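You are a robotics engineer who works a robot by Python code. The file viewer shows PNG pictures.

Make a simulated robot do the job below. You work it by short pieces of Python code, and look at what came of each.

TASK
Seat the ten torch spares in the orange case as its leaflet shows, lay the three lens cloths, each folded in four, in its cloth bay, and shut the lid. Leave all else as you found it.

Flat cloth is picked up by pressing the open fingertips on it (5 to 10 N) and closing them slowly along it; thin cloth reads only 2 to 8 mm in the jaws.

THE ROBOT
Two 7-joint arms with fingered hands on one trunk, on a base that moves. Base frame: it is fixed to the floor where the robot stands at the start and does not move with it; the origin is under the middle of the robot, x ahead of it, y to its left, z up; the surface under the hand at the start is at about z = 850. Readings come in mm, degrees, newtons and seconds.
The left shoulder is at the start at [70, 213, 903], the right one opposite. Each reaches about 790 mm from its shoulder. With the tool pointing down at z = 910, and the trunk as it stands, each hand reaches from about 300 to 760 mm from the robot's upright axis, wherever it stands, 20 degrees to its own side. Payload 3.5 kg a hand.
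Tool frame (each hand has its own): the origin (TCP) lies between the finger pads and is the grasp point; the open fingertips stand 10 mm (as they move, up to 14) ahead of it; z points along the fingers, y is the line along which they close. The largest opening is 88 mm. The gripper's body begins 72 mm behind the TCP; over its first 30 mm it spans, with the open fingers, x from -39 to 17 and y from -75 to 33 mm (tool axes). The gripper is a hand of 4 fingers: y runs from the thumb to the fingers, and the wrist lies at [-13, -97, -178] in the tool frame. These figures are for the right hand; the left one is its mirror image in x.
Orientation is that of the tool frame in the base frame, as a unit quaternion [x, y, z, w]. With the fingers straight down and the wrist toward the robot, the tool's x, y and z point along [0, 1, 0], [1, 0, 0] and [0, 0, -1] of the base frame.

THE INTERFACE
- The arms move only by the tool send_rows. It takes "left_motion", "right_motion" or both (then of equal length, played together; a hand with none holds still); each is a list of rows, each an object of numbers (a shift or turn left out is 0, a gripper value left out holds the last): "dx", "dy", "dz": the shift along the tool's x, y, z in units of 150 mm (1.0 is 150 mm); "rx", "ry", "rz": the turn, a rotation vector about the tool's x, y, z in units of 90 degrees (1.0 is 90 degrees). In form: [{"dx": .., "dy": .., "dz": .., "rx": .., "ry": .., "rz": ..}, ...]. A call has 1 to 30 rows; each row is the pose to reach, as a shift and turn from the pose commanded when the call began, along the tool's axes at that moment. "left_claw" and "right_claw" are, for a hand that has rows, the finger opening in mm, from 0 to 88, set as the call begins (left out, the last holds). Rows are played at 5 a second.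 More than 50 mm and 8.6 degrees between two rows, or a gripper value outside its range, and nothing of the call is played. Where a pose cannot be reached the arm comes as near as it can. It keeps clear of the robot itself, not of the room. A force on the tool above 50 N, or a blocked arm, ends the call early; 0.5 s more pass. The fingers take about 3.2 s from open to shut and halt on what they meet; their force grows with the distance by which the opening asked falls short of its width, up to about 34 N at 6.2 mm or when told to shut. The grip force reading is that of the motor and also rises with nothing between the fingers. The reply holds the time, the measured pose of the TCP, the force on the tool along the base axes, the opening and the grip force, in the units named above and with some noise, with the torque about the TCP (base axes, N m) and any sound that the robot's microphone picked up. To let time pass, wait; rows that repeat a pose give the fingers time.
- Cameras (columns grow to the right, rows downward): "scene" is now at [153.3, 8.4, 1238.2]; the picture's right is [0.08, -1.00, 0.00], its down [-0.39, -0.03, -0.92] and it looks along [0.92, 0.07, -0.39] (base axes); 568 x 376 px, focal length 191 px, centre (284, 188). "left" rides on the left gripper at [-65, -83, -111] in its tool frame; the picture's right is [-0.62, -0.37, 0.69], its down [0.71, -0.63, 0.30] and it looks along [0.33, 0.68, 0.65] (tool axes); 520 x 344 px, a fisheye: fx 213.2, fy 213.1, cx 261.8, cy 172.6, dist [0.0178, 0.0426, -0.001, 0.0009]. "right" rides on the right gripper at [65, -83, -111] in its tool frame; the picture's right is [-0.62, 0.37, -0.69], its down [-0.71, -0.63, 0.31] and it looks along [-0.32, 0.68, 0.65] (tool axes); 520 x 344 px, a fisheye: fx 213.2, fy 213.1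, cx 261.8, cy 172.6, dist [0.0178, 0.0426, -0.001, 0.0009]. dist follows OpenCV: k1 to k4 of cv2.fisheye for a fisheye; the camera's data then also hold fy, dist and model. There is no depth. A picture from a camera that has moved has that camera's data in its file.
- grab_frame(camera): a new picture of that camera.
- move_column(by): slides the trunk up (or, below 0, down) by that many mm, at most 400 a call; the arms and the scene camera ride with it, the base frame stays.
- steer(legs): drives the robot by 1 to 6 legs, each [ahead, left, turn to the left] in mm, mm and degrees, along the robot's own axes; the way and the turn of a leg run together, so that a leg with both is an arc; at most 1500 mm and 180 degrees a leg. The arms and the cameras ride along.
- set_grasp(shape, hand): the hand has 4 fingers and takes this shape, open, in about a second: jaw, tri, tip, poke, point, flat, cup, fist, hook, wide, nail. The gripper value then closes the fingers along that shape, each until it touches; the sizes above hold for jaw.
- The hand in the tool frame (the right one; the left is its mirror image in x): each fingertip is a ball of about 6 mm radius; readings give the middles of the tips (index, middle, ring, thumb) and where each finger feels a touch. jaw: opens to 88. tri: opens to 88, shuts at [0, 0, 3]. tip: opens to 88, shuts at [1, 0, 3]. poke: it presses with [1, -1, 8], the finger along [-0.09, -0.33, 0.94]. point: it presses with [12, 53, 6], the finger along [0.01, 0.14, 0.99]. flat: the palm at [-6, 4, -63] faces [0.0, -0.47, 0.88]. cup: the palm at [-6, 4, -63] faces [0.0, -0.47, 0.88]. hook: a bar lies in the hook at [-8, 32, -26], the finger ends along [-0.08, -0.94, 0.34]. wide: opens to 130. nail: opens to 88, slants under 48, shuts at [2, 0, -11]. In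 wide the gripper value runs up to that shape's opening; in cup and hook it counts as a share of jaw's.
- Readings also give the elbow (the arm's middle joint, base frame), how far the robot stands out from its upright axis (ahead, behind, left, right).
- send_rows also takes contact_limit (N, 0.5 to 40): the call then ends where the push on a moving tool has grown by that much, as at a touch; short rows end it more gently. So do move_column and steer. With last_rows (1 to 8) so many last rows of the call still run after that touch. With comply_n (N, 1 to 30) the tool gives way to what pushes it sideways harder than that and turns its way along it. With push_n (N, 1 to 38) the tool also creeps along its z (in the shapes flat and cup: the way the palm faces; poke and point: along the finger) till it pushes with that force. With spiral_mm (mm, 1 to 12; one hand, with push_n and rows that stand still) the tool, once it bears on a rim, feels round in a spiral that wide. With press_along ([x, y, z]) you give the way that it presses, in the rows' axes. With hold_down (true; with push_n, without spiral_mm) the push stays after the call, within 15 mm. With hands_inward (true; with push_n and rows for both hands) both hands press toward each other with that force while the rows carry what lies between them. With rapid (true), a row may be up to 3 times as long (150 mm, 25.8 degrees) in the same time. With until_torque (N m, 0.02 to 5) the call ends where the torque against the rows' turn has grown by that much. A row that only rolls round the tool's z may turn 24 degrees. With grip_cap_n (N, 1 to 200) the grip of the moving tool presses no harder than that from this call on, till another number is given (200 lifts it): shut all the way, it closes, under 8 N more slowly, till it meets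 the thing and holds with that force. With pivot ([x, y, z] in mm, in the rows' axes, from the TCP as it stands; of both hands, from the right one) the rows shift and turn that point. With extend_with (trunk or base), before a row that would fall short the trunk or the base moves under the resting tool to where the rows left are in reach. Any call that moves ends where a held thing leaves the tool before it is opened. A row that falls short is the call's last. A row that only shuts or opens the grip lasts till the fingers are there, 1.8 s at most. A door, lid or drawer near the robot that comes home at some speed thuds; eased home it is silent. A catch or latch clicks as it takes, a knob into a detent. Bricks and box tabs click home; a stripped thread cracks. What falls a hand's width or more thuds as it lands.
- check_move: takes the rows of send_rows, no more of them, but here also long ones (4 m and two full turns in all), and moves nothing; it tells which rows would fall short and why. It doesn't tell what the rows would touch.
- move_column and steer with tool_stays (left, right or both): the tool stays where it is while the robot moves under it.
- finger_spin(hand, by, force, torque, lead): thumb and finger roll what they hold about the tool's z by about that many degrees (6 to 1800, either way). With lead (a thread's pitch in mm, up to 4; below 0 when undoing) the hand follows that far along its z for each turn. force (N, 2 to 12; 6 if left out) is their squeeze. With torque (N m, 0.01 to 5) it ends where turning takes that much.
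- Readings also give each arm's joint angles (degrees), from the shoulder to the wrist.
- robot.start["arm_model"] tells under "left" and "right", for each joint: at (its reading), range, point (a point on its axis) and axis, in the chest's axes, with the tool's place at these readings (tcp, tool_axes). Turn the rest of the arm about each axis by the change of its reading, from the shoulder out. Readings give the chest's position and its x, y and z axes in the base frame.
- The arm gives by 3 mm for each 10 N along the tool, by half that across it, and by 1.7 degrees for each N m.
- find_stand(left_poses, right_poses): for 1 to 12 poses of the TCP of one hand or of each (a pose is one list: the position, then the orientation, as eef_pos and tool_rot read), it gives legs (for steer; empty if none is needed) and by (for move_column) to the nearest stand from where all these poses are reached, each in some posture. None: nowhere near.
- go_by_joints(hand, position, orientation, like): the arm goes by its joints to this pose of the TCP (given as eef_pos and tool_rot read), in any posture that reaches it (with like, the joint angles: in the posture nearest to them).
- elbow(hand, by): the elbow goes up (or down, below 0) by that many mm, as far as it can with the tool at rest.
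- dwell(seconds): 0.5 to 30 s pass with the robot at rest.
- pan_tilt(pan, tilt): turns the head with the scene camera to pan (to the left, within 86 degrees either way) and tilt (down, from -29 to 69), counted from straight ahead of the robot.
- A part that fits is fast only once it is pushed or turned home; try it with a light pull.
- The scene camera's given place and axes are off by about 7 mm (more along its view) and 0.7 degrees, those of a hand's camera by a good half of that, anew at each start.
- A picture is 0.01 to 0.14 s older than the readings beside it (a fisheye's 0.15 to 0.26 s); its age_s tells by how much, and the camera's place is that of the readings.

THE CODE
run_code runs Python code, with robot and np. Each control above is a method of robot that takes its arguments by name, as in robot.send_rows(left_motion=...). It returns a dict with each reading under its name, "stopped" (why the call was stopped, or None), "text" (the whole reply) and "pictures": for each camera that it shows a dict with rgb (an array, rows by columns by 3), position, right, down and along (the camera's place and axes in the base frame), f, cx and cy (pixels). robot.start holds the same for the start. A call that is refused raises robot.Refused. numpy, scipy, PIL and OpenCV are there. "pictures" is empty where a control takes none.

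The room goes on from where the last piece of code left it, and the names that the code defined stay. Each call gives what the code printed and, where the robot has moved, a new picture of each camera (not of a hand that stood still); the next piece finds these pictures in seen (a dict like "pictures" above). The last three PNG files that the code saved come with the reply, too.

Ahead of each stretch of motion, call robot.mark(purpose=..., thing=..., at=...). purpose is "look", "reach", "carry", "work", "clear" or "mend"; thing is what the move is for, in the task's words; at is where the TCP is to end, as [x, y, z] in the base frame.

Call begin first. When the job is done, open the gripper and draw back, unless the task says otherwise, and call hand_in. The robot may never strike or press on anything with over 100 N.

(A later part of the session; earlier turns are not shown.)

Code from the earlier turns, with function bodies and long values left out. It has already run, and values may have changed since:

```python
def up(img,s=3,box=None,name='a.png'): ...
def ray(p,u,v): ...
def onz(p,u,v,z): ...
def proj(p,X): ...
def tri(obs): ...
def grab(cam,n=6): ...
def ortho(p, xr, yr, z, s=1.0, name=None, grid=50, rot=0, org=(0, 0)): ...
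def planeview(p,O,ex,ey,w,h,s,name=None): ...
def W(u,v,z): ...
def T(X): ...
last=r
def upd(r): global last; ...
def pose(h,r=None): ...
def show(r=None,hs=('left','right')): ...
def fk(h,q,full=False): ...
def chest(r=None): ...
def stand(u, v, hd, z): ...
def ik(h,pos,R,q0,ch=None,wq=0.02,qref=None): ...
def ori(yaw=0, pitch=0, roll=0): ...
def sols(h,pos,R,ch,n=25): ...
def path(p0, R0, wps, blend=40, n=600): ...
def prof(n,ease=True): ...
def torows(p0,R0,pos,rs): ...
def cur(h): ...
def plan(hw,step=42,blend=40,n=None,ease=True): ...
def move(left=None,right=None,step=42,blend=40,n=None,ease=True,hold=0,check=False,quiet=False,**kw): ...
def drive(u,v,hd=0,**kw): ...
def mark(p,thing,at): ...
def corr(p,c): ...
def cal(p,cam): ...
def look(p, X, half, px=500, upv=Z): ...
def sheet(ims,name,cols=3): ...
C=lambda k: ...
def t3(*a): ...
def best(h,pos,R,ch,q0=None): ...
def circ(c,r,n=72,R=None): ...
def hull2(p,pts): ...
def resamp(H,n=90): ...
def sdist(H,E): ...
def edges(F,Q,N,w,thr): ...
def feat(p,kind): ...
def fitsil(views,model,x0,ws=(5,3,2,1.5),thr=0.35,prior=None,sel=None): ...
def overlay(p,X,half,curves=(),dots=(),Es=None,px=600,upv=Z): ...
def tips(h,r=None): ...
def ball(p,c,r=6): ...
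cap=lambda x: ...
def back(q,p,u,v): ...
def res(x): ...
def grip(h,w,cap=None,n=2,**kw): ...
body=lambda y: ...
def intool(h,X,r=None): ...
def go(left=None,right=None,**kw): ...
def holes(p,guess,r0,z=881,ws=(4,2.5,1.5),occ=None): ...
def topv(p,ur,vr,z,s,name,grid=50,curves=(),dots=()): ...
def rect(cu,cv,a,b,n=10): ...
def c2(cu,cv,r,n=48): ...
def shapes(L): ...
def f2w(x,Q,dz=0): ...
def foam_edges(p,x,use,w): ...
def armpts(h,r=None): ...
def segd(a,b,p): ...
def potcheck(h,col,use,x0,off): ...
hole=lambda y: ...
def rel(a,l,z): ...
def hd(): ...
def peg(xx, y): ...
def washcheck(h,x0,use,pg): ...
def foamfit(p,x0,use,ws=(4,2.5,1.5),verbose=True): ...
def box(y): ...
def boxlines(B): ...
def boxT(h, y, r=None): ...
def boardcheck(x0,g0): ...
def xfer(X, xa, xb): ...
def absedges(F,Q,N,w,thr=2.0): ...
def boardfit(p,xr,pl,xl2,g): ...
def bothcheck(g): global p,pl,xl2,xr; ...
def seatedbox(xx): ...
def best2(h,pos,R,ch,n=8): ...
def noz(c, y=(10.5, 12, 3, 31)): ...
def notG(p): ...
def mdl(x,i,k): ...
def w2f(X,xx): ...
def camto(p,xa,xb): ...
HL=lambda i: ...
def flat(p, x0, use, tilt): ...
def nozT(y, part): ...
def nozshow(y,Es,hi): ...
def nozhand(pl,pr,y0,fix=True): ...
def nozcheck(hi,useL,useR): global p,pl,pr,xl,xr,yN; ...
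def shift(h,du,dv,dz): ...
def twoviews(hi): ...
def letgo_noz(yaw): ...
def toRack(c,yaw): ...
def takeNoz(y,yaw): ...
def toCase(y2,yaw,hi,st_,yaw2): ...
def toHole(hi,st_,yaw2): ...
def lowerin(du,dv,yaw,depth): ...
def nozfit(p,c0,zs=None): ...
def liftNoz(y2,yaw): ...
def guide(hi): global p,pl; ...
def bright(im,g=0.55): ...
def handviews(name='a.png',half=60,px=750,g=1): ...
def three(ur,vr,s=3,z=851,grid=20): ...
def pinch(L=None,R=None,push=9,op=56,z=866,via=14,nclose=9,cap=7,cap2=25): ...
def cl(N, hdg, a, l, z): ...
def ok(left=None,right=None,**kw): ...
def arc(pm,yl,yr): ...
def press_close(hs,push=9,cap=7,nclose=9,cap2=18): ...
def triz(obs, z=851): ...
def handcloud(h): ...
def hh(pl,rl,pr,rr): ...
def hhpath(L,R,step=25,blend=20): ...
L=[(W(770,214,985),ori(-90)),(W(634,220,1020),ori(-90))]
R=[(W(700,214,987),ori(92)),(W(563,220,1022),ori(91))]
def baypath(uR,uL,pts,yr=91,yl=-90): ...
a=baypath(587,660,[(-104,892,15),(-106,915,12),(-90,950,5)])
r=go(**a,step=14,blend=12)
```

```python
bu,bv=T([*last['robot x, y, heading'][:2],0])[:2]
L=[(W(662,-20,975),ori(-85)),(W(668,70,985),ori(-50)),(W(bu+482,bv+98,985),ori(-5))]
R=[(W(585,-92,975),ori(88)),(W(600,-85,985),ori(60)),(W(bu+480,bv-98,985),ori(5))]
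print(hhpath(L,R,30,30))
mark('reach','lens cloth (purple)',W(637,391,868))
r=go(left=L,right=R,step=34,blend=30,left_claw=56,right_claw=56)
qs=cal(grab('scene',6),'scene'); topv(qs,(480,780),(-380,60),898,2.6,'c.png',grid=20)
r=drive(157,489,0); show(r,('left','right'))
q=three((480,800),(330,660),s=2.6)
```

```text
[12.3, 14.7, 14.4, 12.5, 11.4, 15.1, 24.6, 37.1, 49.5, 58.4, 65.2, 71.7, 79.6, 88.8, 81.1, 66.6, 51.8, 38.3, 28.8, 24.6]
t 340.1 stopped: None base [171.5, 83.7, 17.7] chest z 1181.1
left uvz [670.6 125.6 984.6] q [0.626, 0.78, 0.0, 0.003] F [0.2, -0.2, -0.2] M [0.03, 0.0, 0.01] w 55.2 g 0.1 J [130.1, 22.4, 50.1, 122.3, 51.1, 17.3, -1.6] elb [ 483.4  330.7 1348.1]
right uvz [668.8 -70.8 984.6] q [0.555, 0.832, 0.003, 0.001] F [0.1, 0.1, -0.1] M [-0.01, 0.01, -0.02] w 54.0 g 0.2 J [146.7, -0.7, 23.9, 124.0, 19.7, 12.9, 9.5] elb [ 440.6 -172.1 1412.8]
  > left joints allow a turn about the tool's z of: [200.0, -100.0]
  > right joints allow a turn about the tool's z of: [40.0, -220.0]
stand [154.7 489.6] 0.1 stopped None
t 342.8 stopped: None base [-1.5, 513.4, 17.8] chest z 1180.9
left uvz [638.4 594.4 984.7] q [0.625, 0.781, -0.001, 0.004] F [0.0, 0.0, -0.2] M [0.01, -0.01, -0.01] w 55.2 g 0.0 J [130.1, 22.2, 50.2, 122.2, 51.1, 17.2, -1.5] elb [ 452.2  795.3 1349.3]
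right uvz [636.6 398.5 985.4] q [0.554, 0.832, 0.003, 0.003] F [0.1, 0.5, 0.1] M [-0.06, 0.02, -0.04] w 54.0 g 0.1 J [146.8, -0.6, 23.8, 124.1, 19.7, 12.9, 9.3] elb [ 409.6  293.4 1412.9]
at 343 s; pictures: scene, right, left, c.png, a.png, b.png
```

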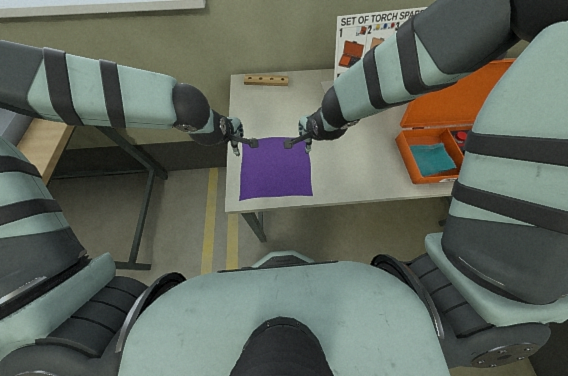

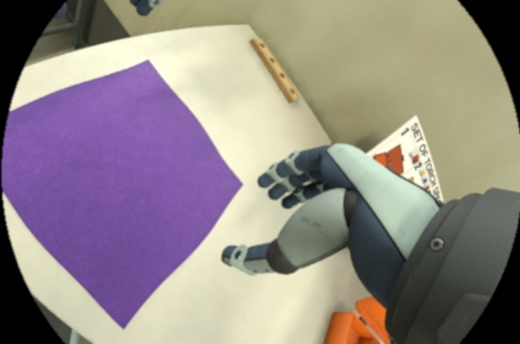

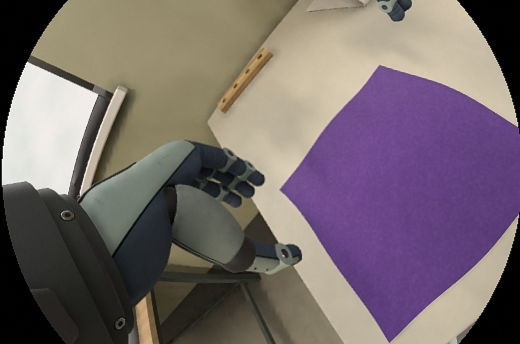

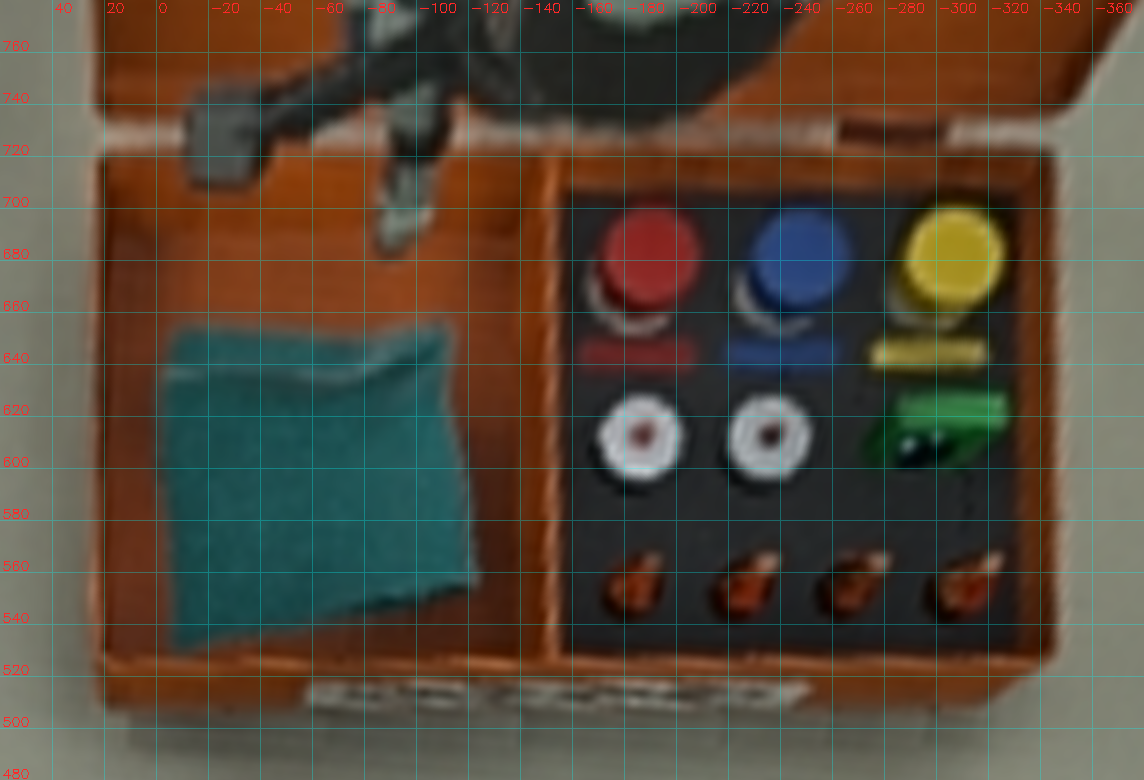

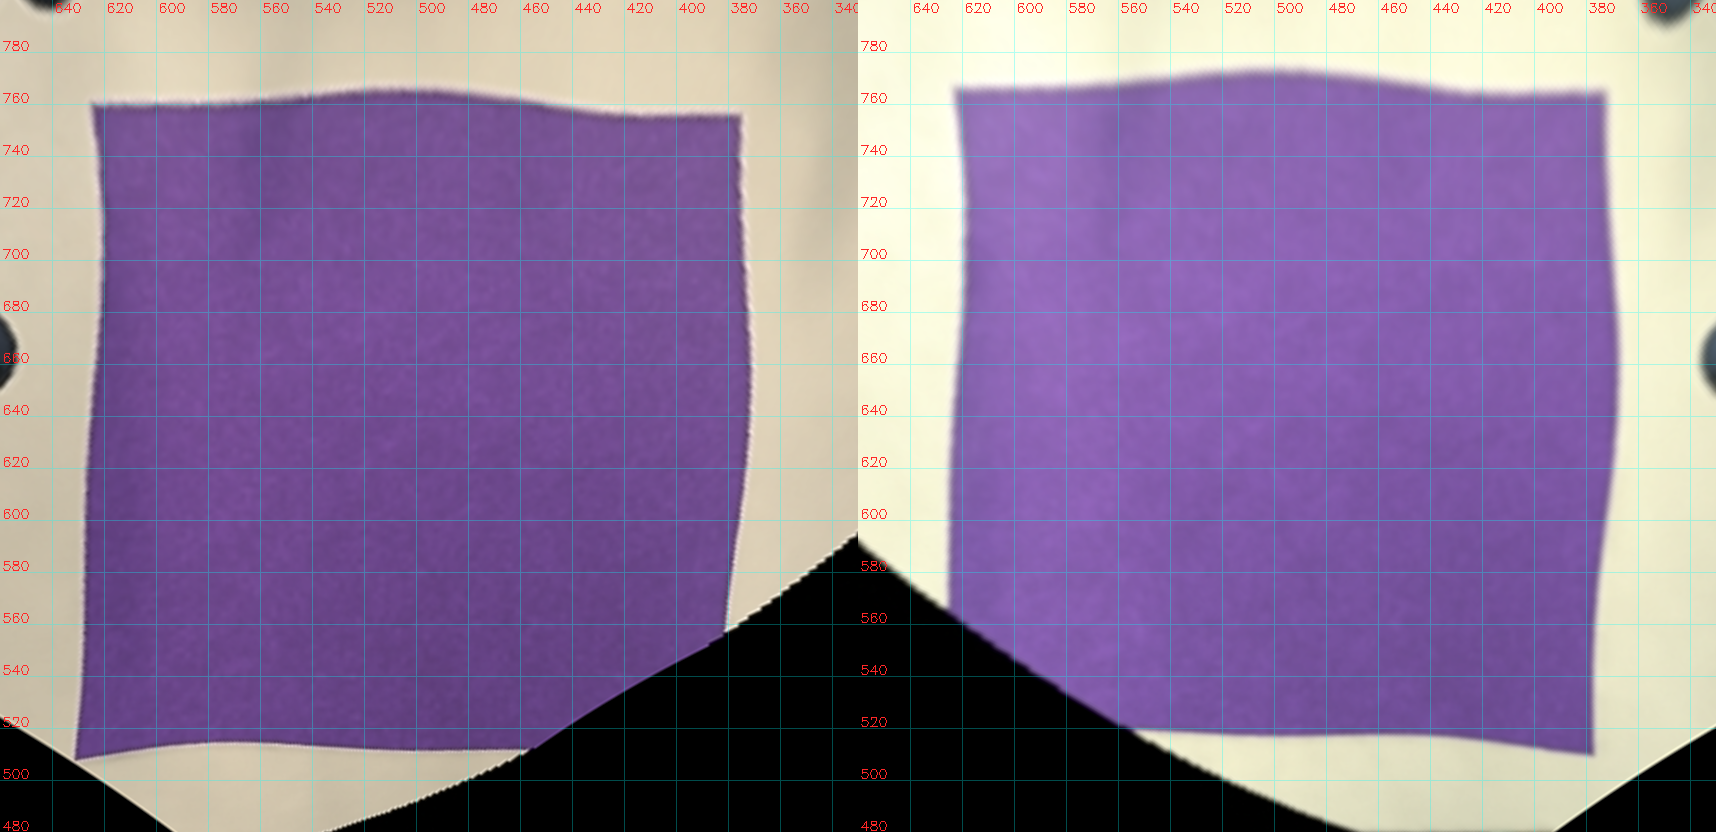

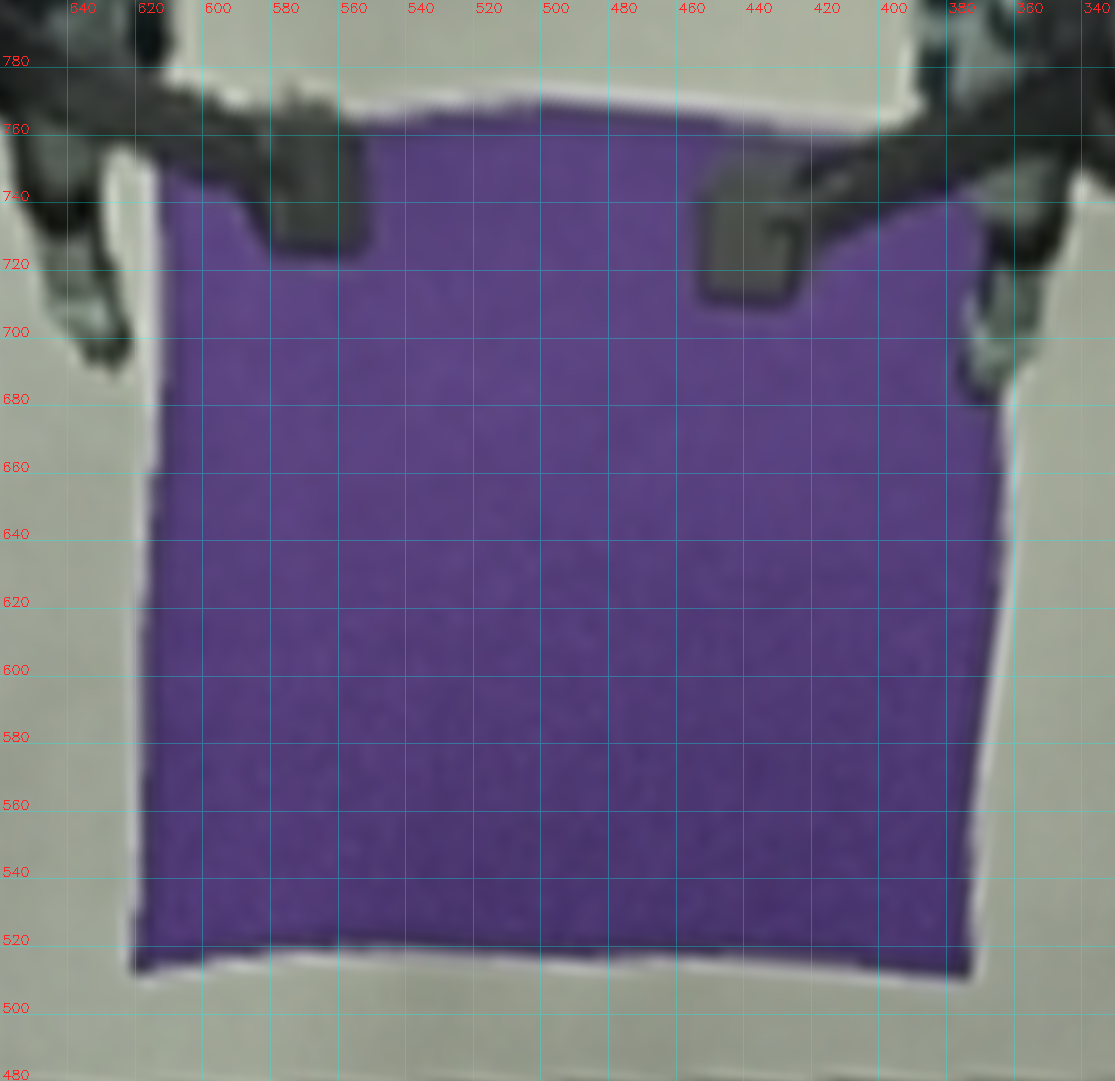

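```python
L=[(W(632,600,890),ori(-3)),(W(632,600,866),ori(-3))]; R=[(W(634,394,892),ori(3)),(W(634,394,868),ori(3))]
mark('reach','lens cloth (purple): ends of its midline',R[-1][0])
r=go(left=L,right=R,step=24,blend=10,left_claw=56,right_claw=56)
mark('work','lens cloth (purple): pinch midline',R[-1][0])
press_close(['left','right'])
L=[(W(632,600,900),ori(-3))]; R=[(W(634,394,902),ori(3))]
mark('work','lens cloth (purple): first fold',R[-1][0])
r=go(left=L,right=R,step=8)
handviews('c.png',half=130,px=700)
```

```text
t 344.7 stopped: None base [-1.4, 513.2, 17.8] chest z 1181.7
left uvz [632.7 597.8 866.1] q [0.611, 0.791, 0.0, -0.001] F [0.2, 0.1, -0.1] M [-0.01, 0.01, -0.01] w 55.2 g 0.1 J [112.5, 17.6, 42.7, 117.5, 44.6, 34.5, -1.7] elb [ 498.4  775.2 1272. ]
right uvz [634.8 391.4 867.4] q [0.567, 0.824, 0.001, 0.0] F [0.1, 0.1, 0.0] M [-0.02, 0.0, -0.01] w 54.0 g 0.1 J [125.3, -6.2, 19.3, 118.3, 20.1, 29.0, 13.1] elb [ 480.2  320.3 1328.1]
  > left joints allow a turn about the tool's z of: [200.0, -120.0]
  > right joints allow a turn about the tool's z of: [110.0, -220.0]
t 346.2 stopped: None base [-1.4, 513.2, 17.8] chest z 1181.6
left uvz [633.2 597.8 859.4] q [0.611, 0.792, 0.001, 0.0] F [-0.5, 0.1, 10.2] M [0.0, 0.1, 0.02] w 55.2 g 0.1 J [111.1, 17.3, 42.2, 116.2, 43.3, 35.1, -2.6] elb [ 501.2  774.5 1266. ]
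right uvz [635.4 391.7 862.4] q [0.568, 0.823, 0.005, 0.004] F [-0.4, 0.7, 10.0] M [-0.06, -0.11, -0.03] w 54.5 g 0.1 J [123.9, -6.5, 18.9, 117.3, 20.1, 29.9, 13.1] elb [ 483.5  321.  1322. ]
  > left joints allow a turn about the tool's z of: [200.0, -120.0]
  > right joints allow a turn about the tool's z of: [110.0, -220.0]
[[[-5.1, 33.4, 3.2], [8.4, 32.8, 3.0], [22.9, 34.3, -0.1], [-0.5, -36.0, 1.8]], [[5.2, 33.8, 2.8], [-8.5, 33.5, 3.4], [-23.2, 34.1, 0.1], [-0.3, -34.8, 1.4]]]
t 351.1 stopped: None base [-1.4, 513.2, 17.8] chest z 1181.5
left uvz [633.1 596.5 859.9] q [0.611, 0.792, 0.001, 0.003] F [-0.1, -1.8, 9.2] M [-0.01, -0.04, 0.01] w 1.2 g 7.1 J [111.3, 17.3, 42.1, 116.4, 43.2, 35.3, -2.5] elb [ 500.6  773.3 1266.2]
right uvz [635.  393.4 863.4] q [0.568, 0.823, 0.004, -0.001] F [-0.1, 2.4, 6.7] M [-0.02, 0.08, -0.01] w 0.0 g 7.0 J [124.2, -6.4, 19.1, 117.4, 20.0, 29.4, 13.1] elb [ 482.6  321.6 1322.8]
  > left joints allow a turn about the tool's z of: [200.0, -120.0]
  > right joints allow a turn about the tool's z of: [110.0, -220.0]
t 351.9 stopped: None base [-1.4, 513.2, 17.8] chest z 1181.5
left uvz [633.  596.8 860.3] q [0.611, 0.792, 0.001, 0.004] F [0.8, -2.6, 9.0] M [-0.09, -0.02, -0.03] w 0.0 g 18.0 J [111.3, 17.3, 42.1, 116.5, 43.2, 35.4, -2.4] elb [ 501.1  774.3 1266. ]
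right uvz [634.5 393.3 863.5] q [0.567, 0.824, 0.004, 0.001] F [-0.6, 1.7, 7.9] M [0.0, 0.08, 0.0] w 0.0 g 18.1 J [124.2, -6.4, 19.1, 117.5, 20.0, 29.5, 13.1] elb [ 482.6  321.6 1322.8]
  > left joints allow a turn about the tool's z of: [200.0, -120.0]
  > right joints allow a turn about the tool's z of: [110.0, -220.0]
[[[-6.3, 2.0, 3.7], [7.8, 0.1, 2.4], [22.9, -1.5, 0.7], [-1.4, -9.3, 0.7]], [[5.5, 1.0, 2.8], [-8.5, 3.1, 3.9], [-23.3, -0.9, 0.0], [-1.5, -10.5, 3.0]]]
t 353.9 stopped: None base [-1.4, 513.2, 17.8] chest z 1181.4
left uvz [631.9 600.4 895.1] q [0.612, 0.791, 0.0, -0.001] F [0.5, -1.7, -0.4] M [0.05, 0.0, 0.03] w 0.0 g 18.4 J [117.6, 18.8, 43.7, 120.3, 46.4, 31.0, -0.1] elb [ 488.5  780.3 1295.1]
right uvz [633.9 393.1 898.5] q [0.568, 0.823, -0.003, -0.004] F [-0.1, 1.3, -0.3] M [0.01, 0.02, -0.02] w 0.0 g 18.1 J [131.3, -5.0, 20.8, 120.6, 20.2, 24.5, 13.1] elb [ 463.6  314.9 1355. ]
  > left joints allow a turn about the tool's z of: [200.0, -120.0]
  > right joints allow a turn about the tool's z of: [60.0, -220.0]
at 354 s; pictures: scene, right, left, c.png
```

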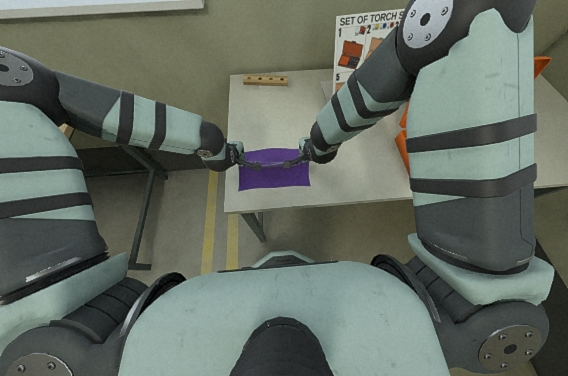

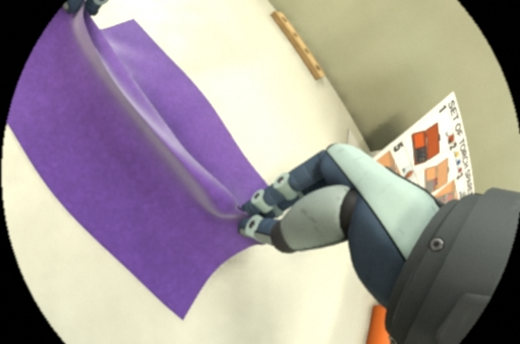

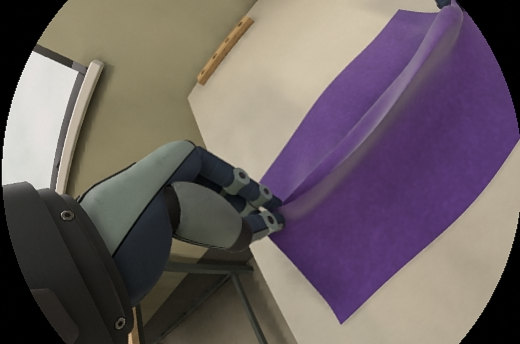

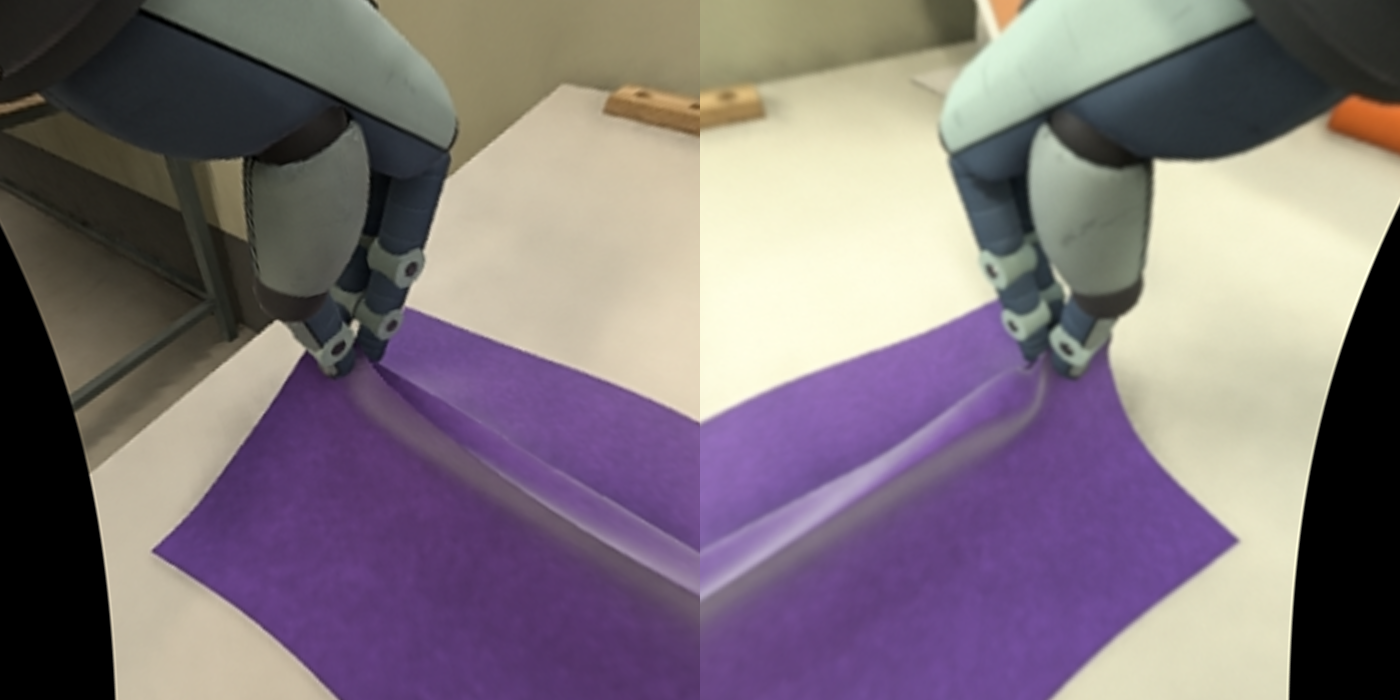

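```python
L=[(W(628,598,983),ori(-3))]; R=[(W(630,396,985),ori(3))]
mark('work','lens cloth (purple): first fold',R[-1][0])
r=go(left=L,right=R,step=16)
q=three((500,820),(310,680),s=2.3)
handviews('c.png',half=150,px=700)
```

```text
t 355.7 stopped: None base [-1.4, 513.2, 17.8] chest z 1181.7
left uvz [628.3 598.  982.7] q [0.612, 0.791, 0.0, -0.002] F [0.1, -0.4, -0.2] M [0.04, -0.01, 0.02] w 0.0 g 18.5 J [130.9, 21.7, 49.8, 124.7, 53.0, 17.9, 2.8] elb [ 450.4  793.6 1352.8]
right uvz [629.7 395.3 984.5] q [0.57, 0.822, -0.002, 0.0] F [0.5, 0.2, -0.4] M [-0.01, 0.05, -0.01] w 0.0 g 18.0 J [147.4, -1.9, 24.8, 125.2, 21.5, 12.4, 13.4] elb [ 406.6  300.7 1416. ]
  > left joints allow a turn about the tool's z of: [200.0, -100.0]
  > right joints allow a turn about the tool's z of: [30.0, -210.0]
at 357 s; pictures: scene, right, left, a.png, b.png, c.png
```

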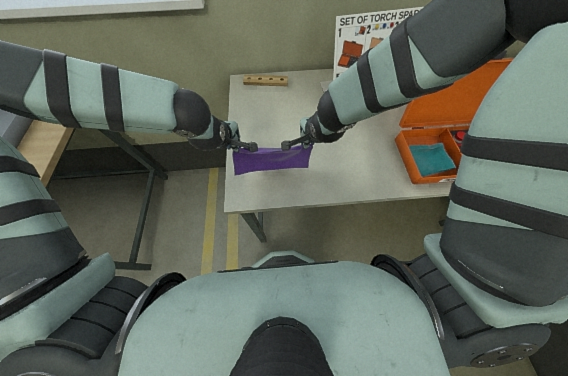

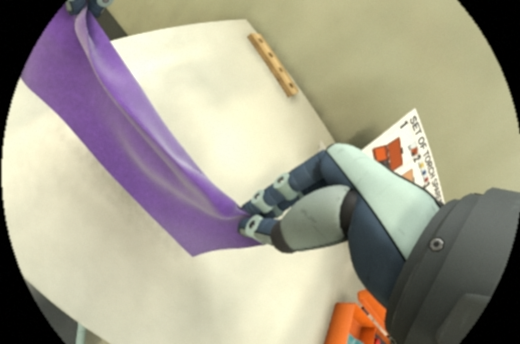

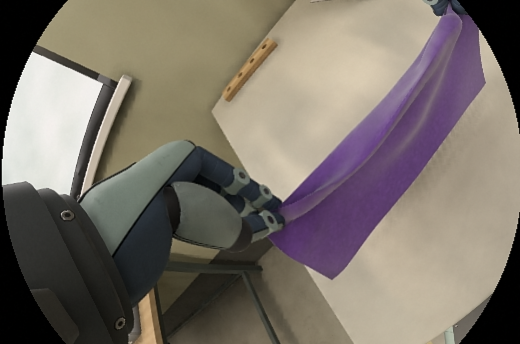

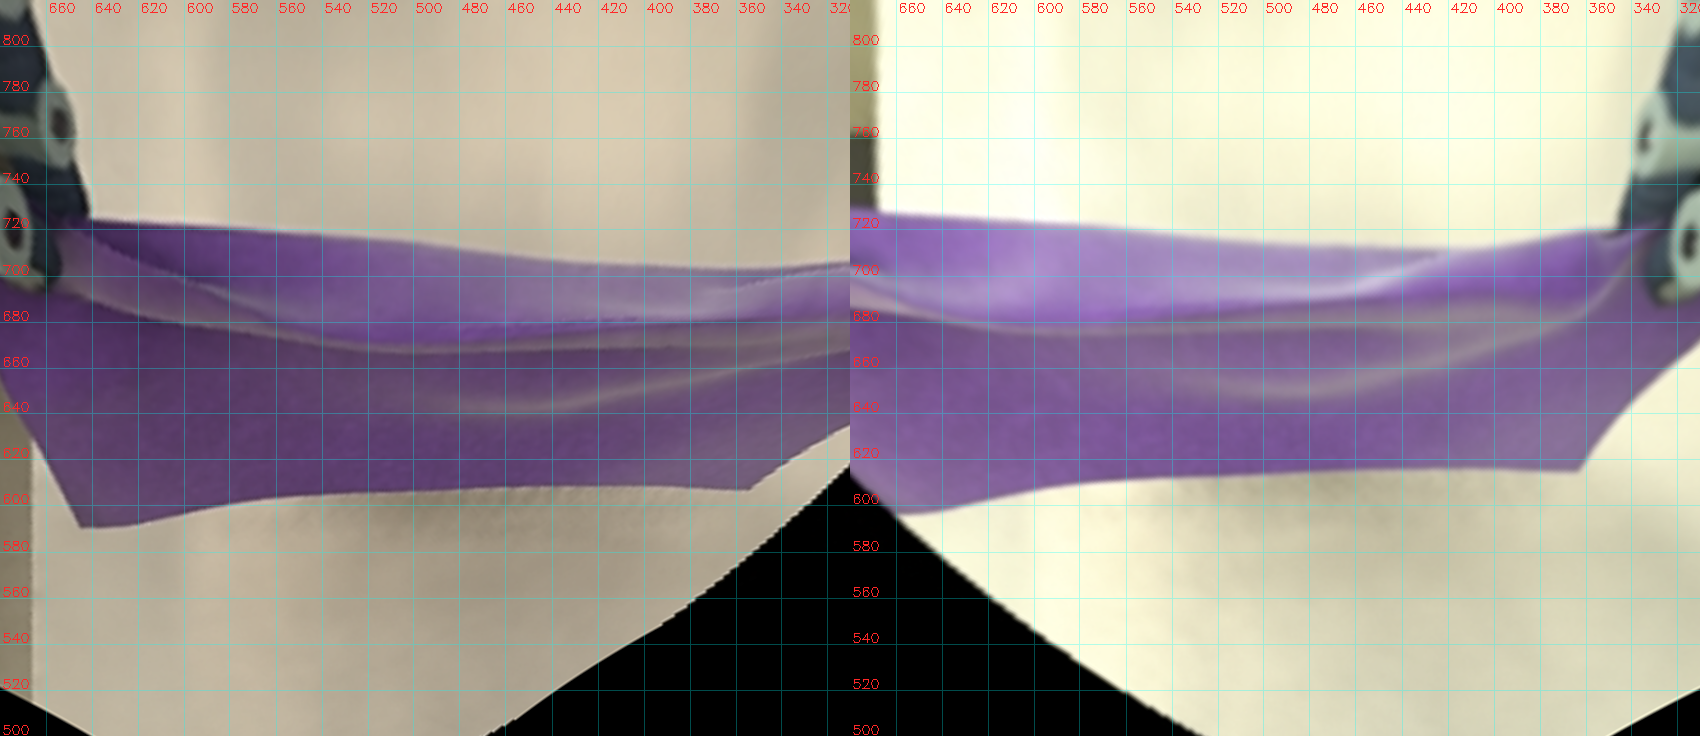

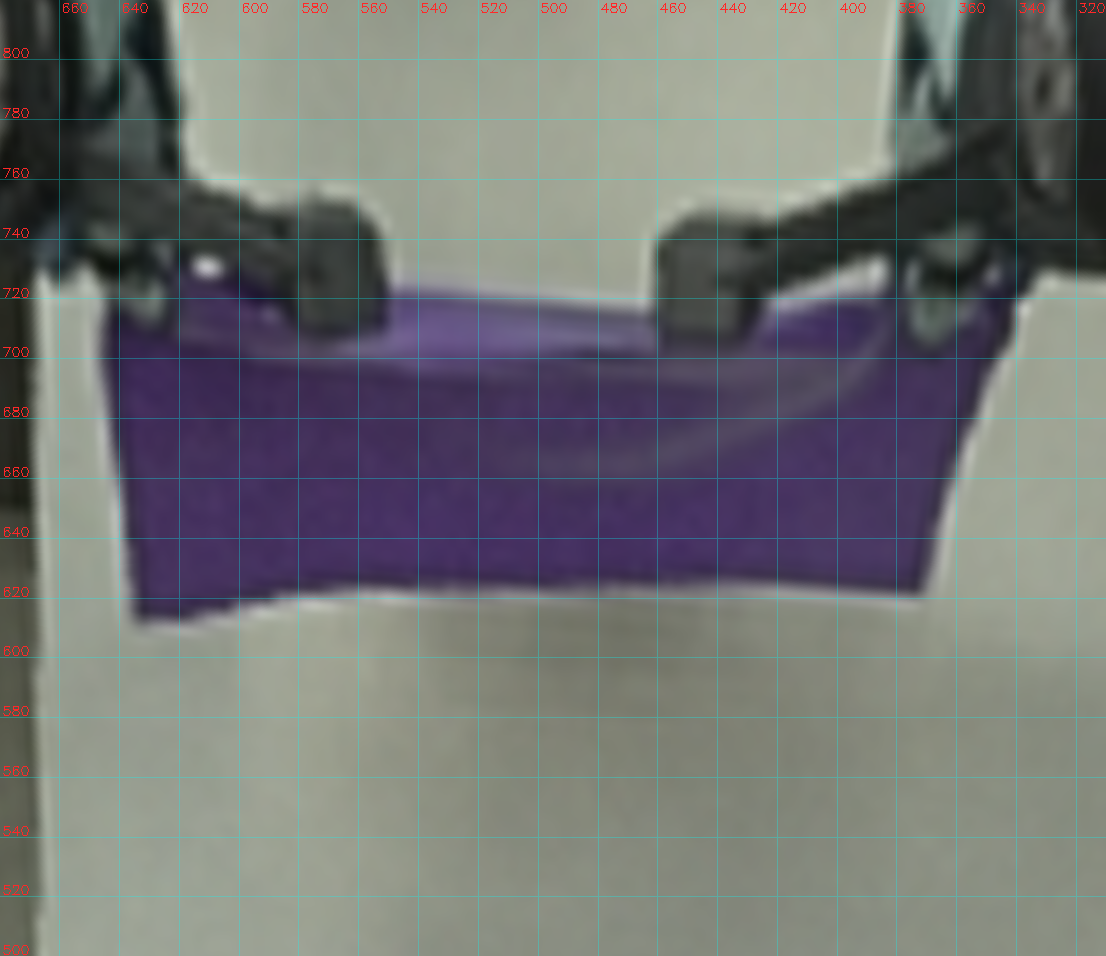

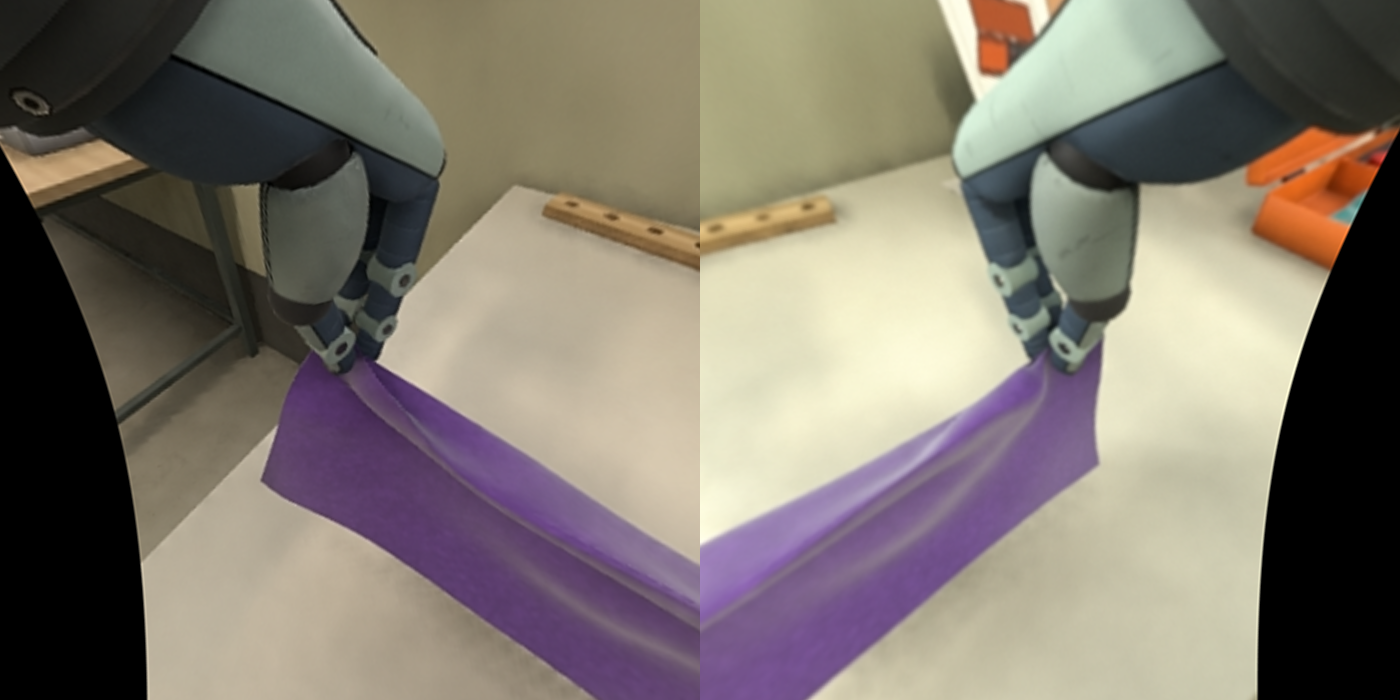

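```python
def sweep(u0,vl,vr,yl,yr,pm=-28):
    pts=[(16,963,.45),(66,948,.7),(103,912,.92),(128,876,1)]
    return dict(left=[(W(u0+a,vl,z),ori(yl,pm*k)) for a,z,k in pts],right=[(W(u0+2+a,vr,z+2),ori(yr,pm*k)) for a,z,k in pts])
a=sweep(628,598,396,-3,3)
mark('work','lens cloth (purple): first fold',a['right'][-1][0])
r=go(**a,step=16,blend=20)
q=three((560,860),(320,680),s=2.4)
handviews('c.png',half=150,px=700)
```

```text
t 361.5 stopped: None base [-1.4, 513.2, 17.8] chest z 1181.5
left uvz [755.7 598.8 875.6] q [0.591, 0.77, -0.19, -0.148] F [-0.6, -0.9, 0.7] M [0.08, -0.09, 0.02] w 0.0 g 17.9 J [102.1, -0.6, 36.0, 50.3, 44.5, -33.7, -28.8] elb [ 518.6  684.7 1220.9]
right uvz [759.1 396.2 878.4] q [0.554, 0.798, -0.196, -0.134] F [0.1, 0.6, 0.2] M [-0.02, 0.03, -0.02] w 0.0 g 17.9 J [107.6, -7.8, 13.6, 56.1, 16.1, -40.6, -3.8] elb [ 512.2  325.7 1243. ]
  > left joints allow a turn about the tool's z of: [50.0, -40.0]
  > right joints allow a turn about the tool's z of: [30.0, -50.0]
at 362 s; pictures: scene, right, left, a.png, b.png, c.png
```

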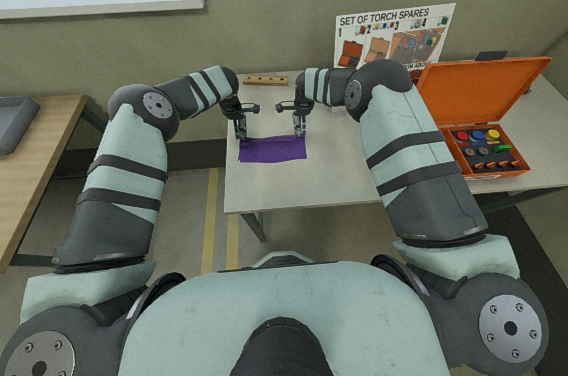

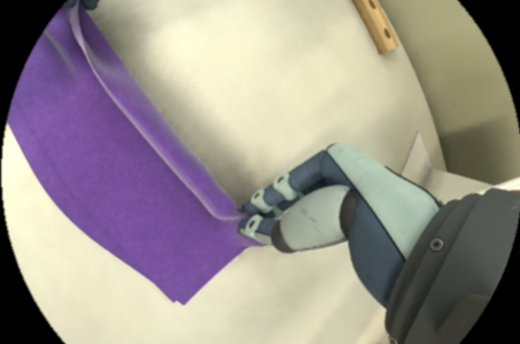

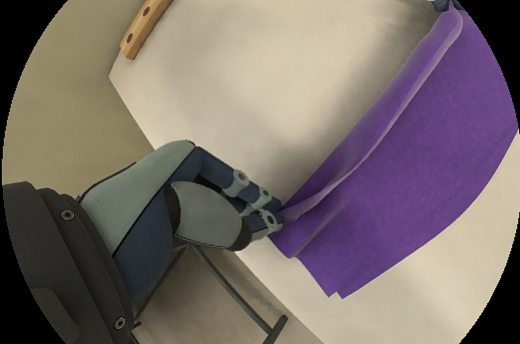

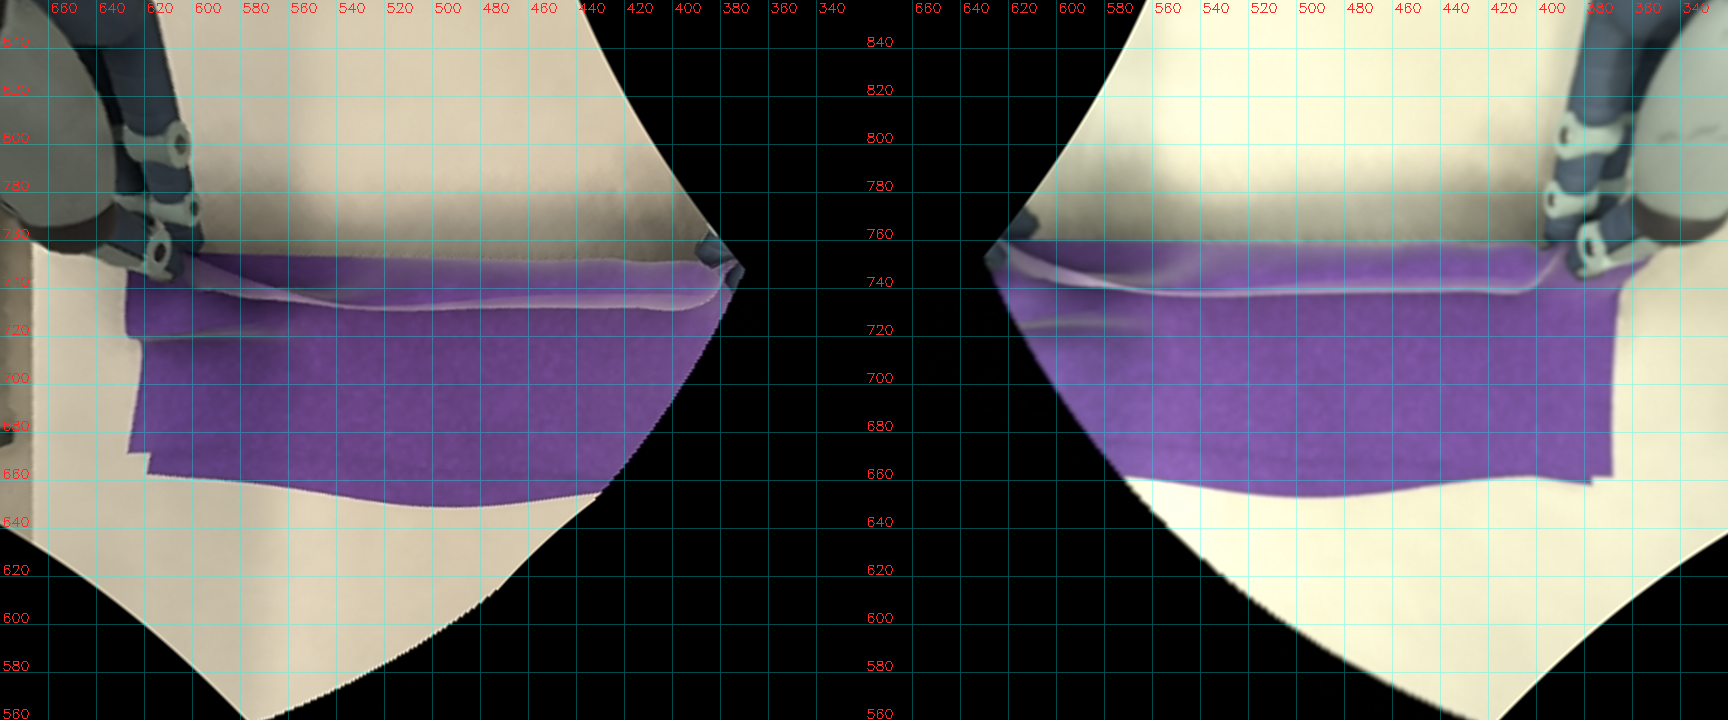

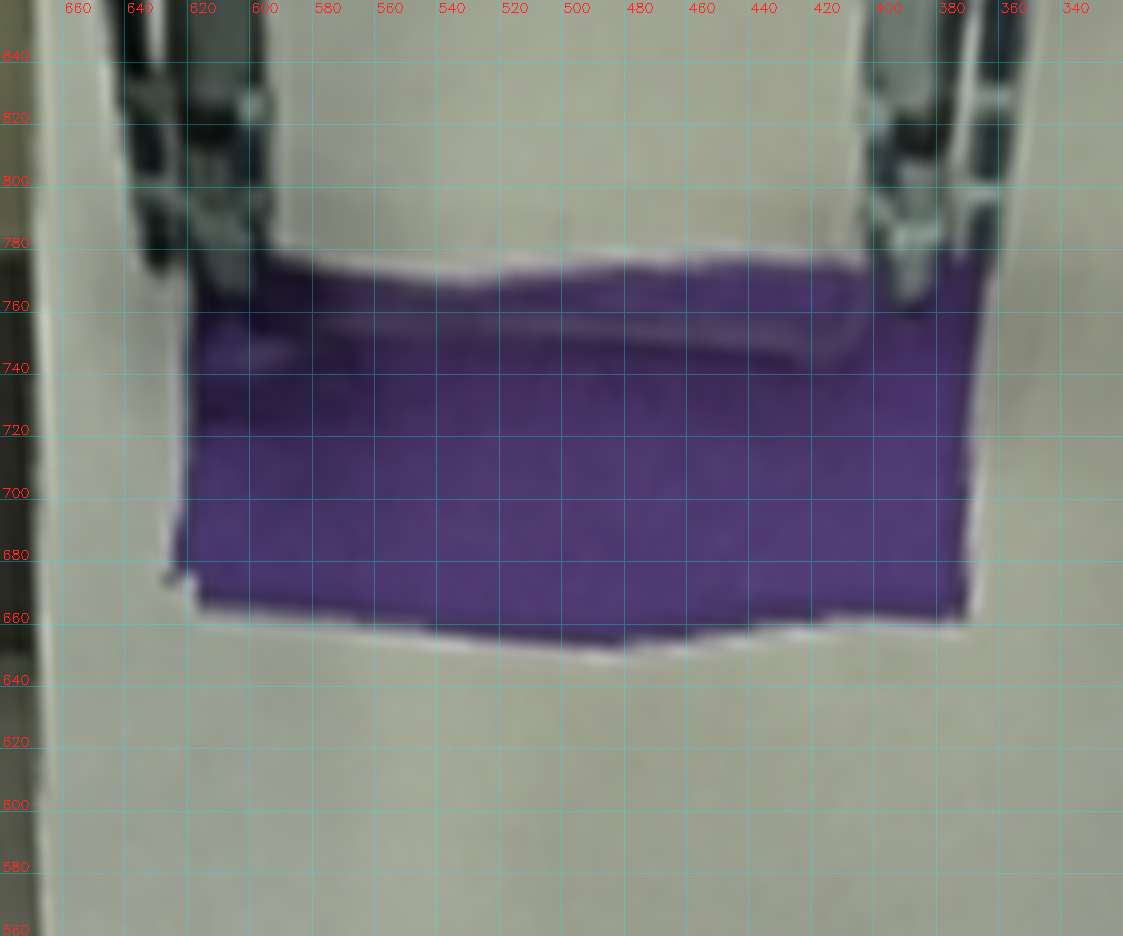

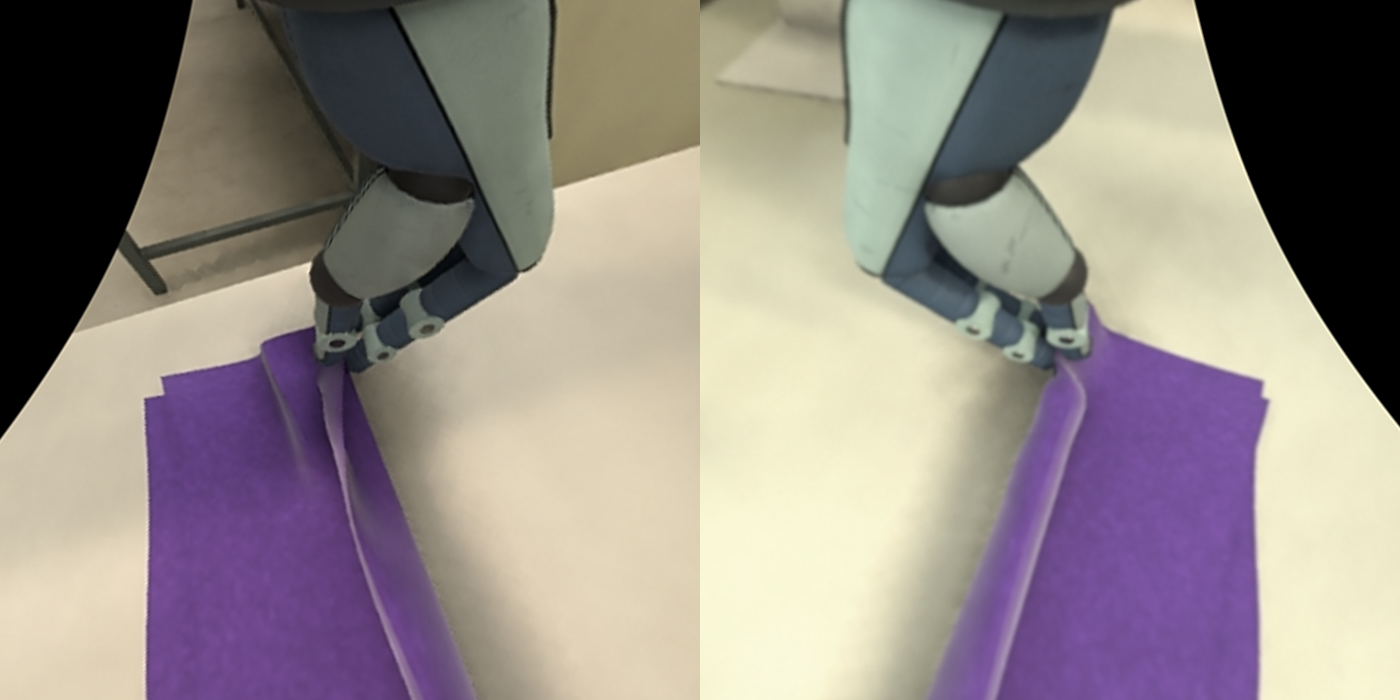

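```python
pm=-28
mark('clear','lens cloth (purple)',W(770,396,915))
L=[(W(765,598,877),ori(-3,pm))]; R=[(W(767,396,879),ori(3,pm))]
r=go(left=L,right=R,n=5,left_claw=36,right_claw=36,ease=False,quiet=True)
L=[(W(780,598,880),ori(-3,-24)),(W(775,590,922),ori(-20,-8)),(W(760,545,922),ori(-65,0))]
R=[(W(782,396,882),ori(3,-24)),(W(760,400,924),ori(20,-8)),(W(692,445,922),ori(65,0))]
print(hhpath(L,R,20,15))
r=go(left=L,right=R,step=22,blend=15,left_claw=56,right_claw=56)
q=three((580,840),(320,680),s=2.4)
handviews('c.png',half=150,px=700)
```

```text
[17.3, 18.9, 23.6, 28.8, 34.9, 41.8, 49.1, 57.2, 64.9, 71.9, 78.8, 81.0, 72.0, 63.6, 56.1, 50.1, 45.3, 39.8, 34.1, 26.8, 21.4, 18.9, 18.2]
t 368.9 stopped: None base [-1.4, 513.2, 17.8] chest z 1180.9
left uvz [759.5 544.7 922.8] q [0.931, 0.364, 0.001, -0.001] F [0.2, -0.2, -0.2] M [0.0, 0.03, -0.03] w 54.2 g 0.1 J [109.6, 14.3, 37.7, 71.8, 6.6, -27.2, -73.1] elb [ 506.   760.2 1256.9]
right uvz [693.  445.1 922.3] q [0.065, 0.998, -0.001, 0.0] F [0.4, 0.5, 0.2] M [-0.07, 0.05, 0.01] w 54.7 g 0.0 J [123.9, 2.5, 10.9, 92.4, -22.3, -12.5, -53.8] elb [ 486.4  270.9 1323. ]
  > left joints allow a turn about the tool's z of: [40.0, -120.0]
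  > right joints allow a turn about the tool's z of: [90.0, -100.0]
at 369 s; pictures: scene, right, left, a.png, b.png, c.png
```

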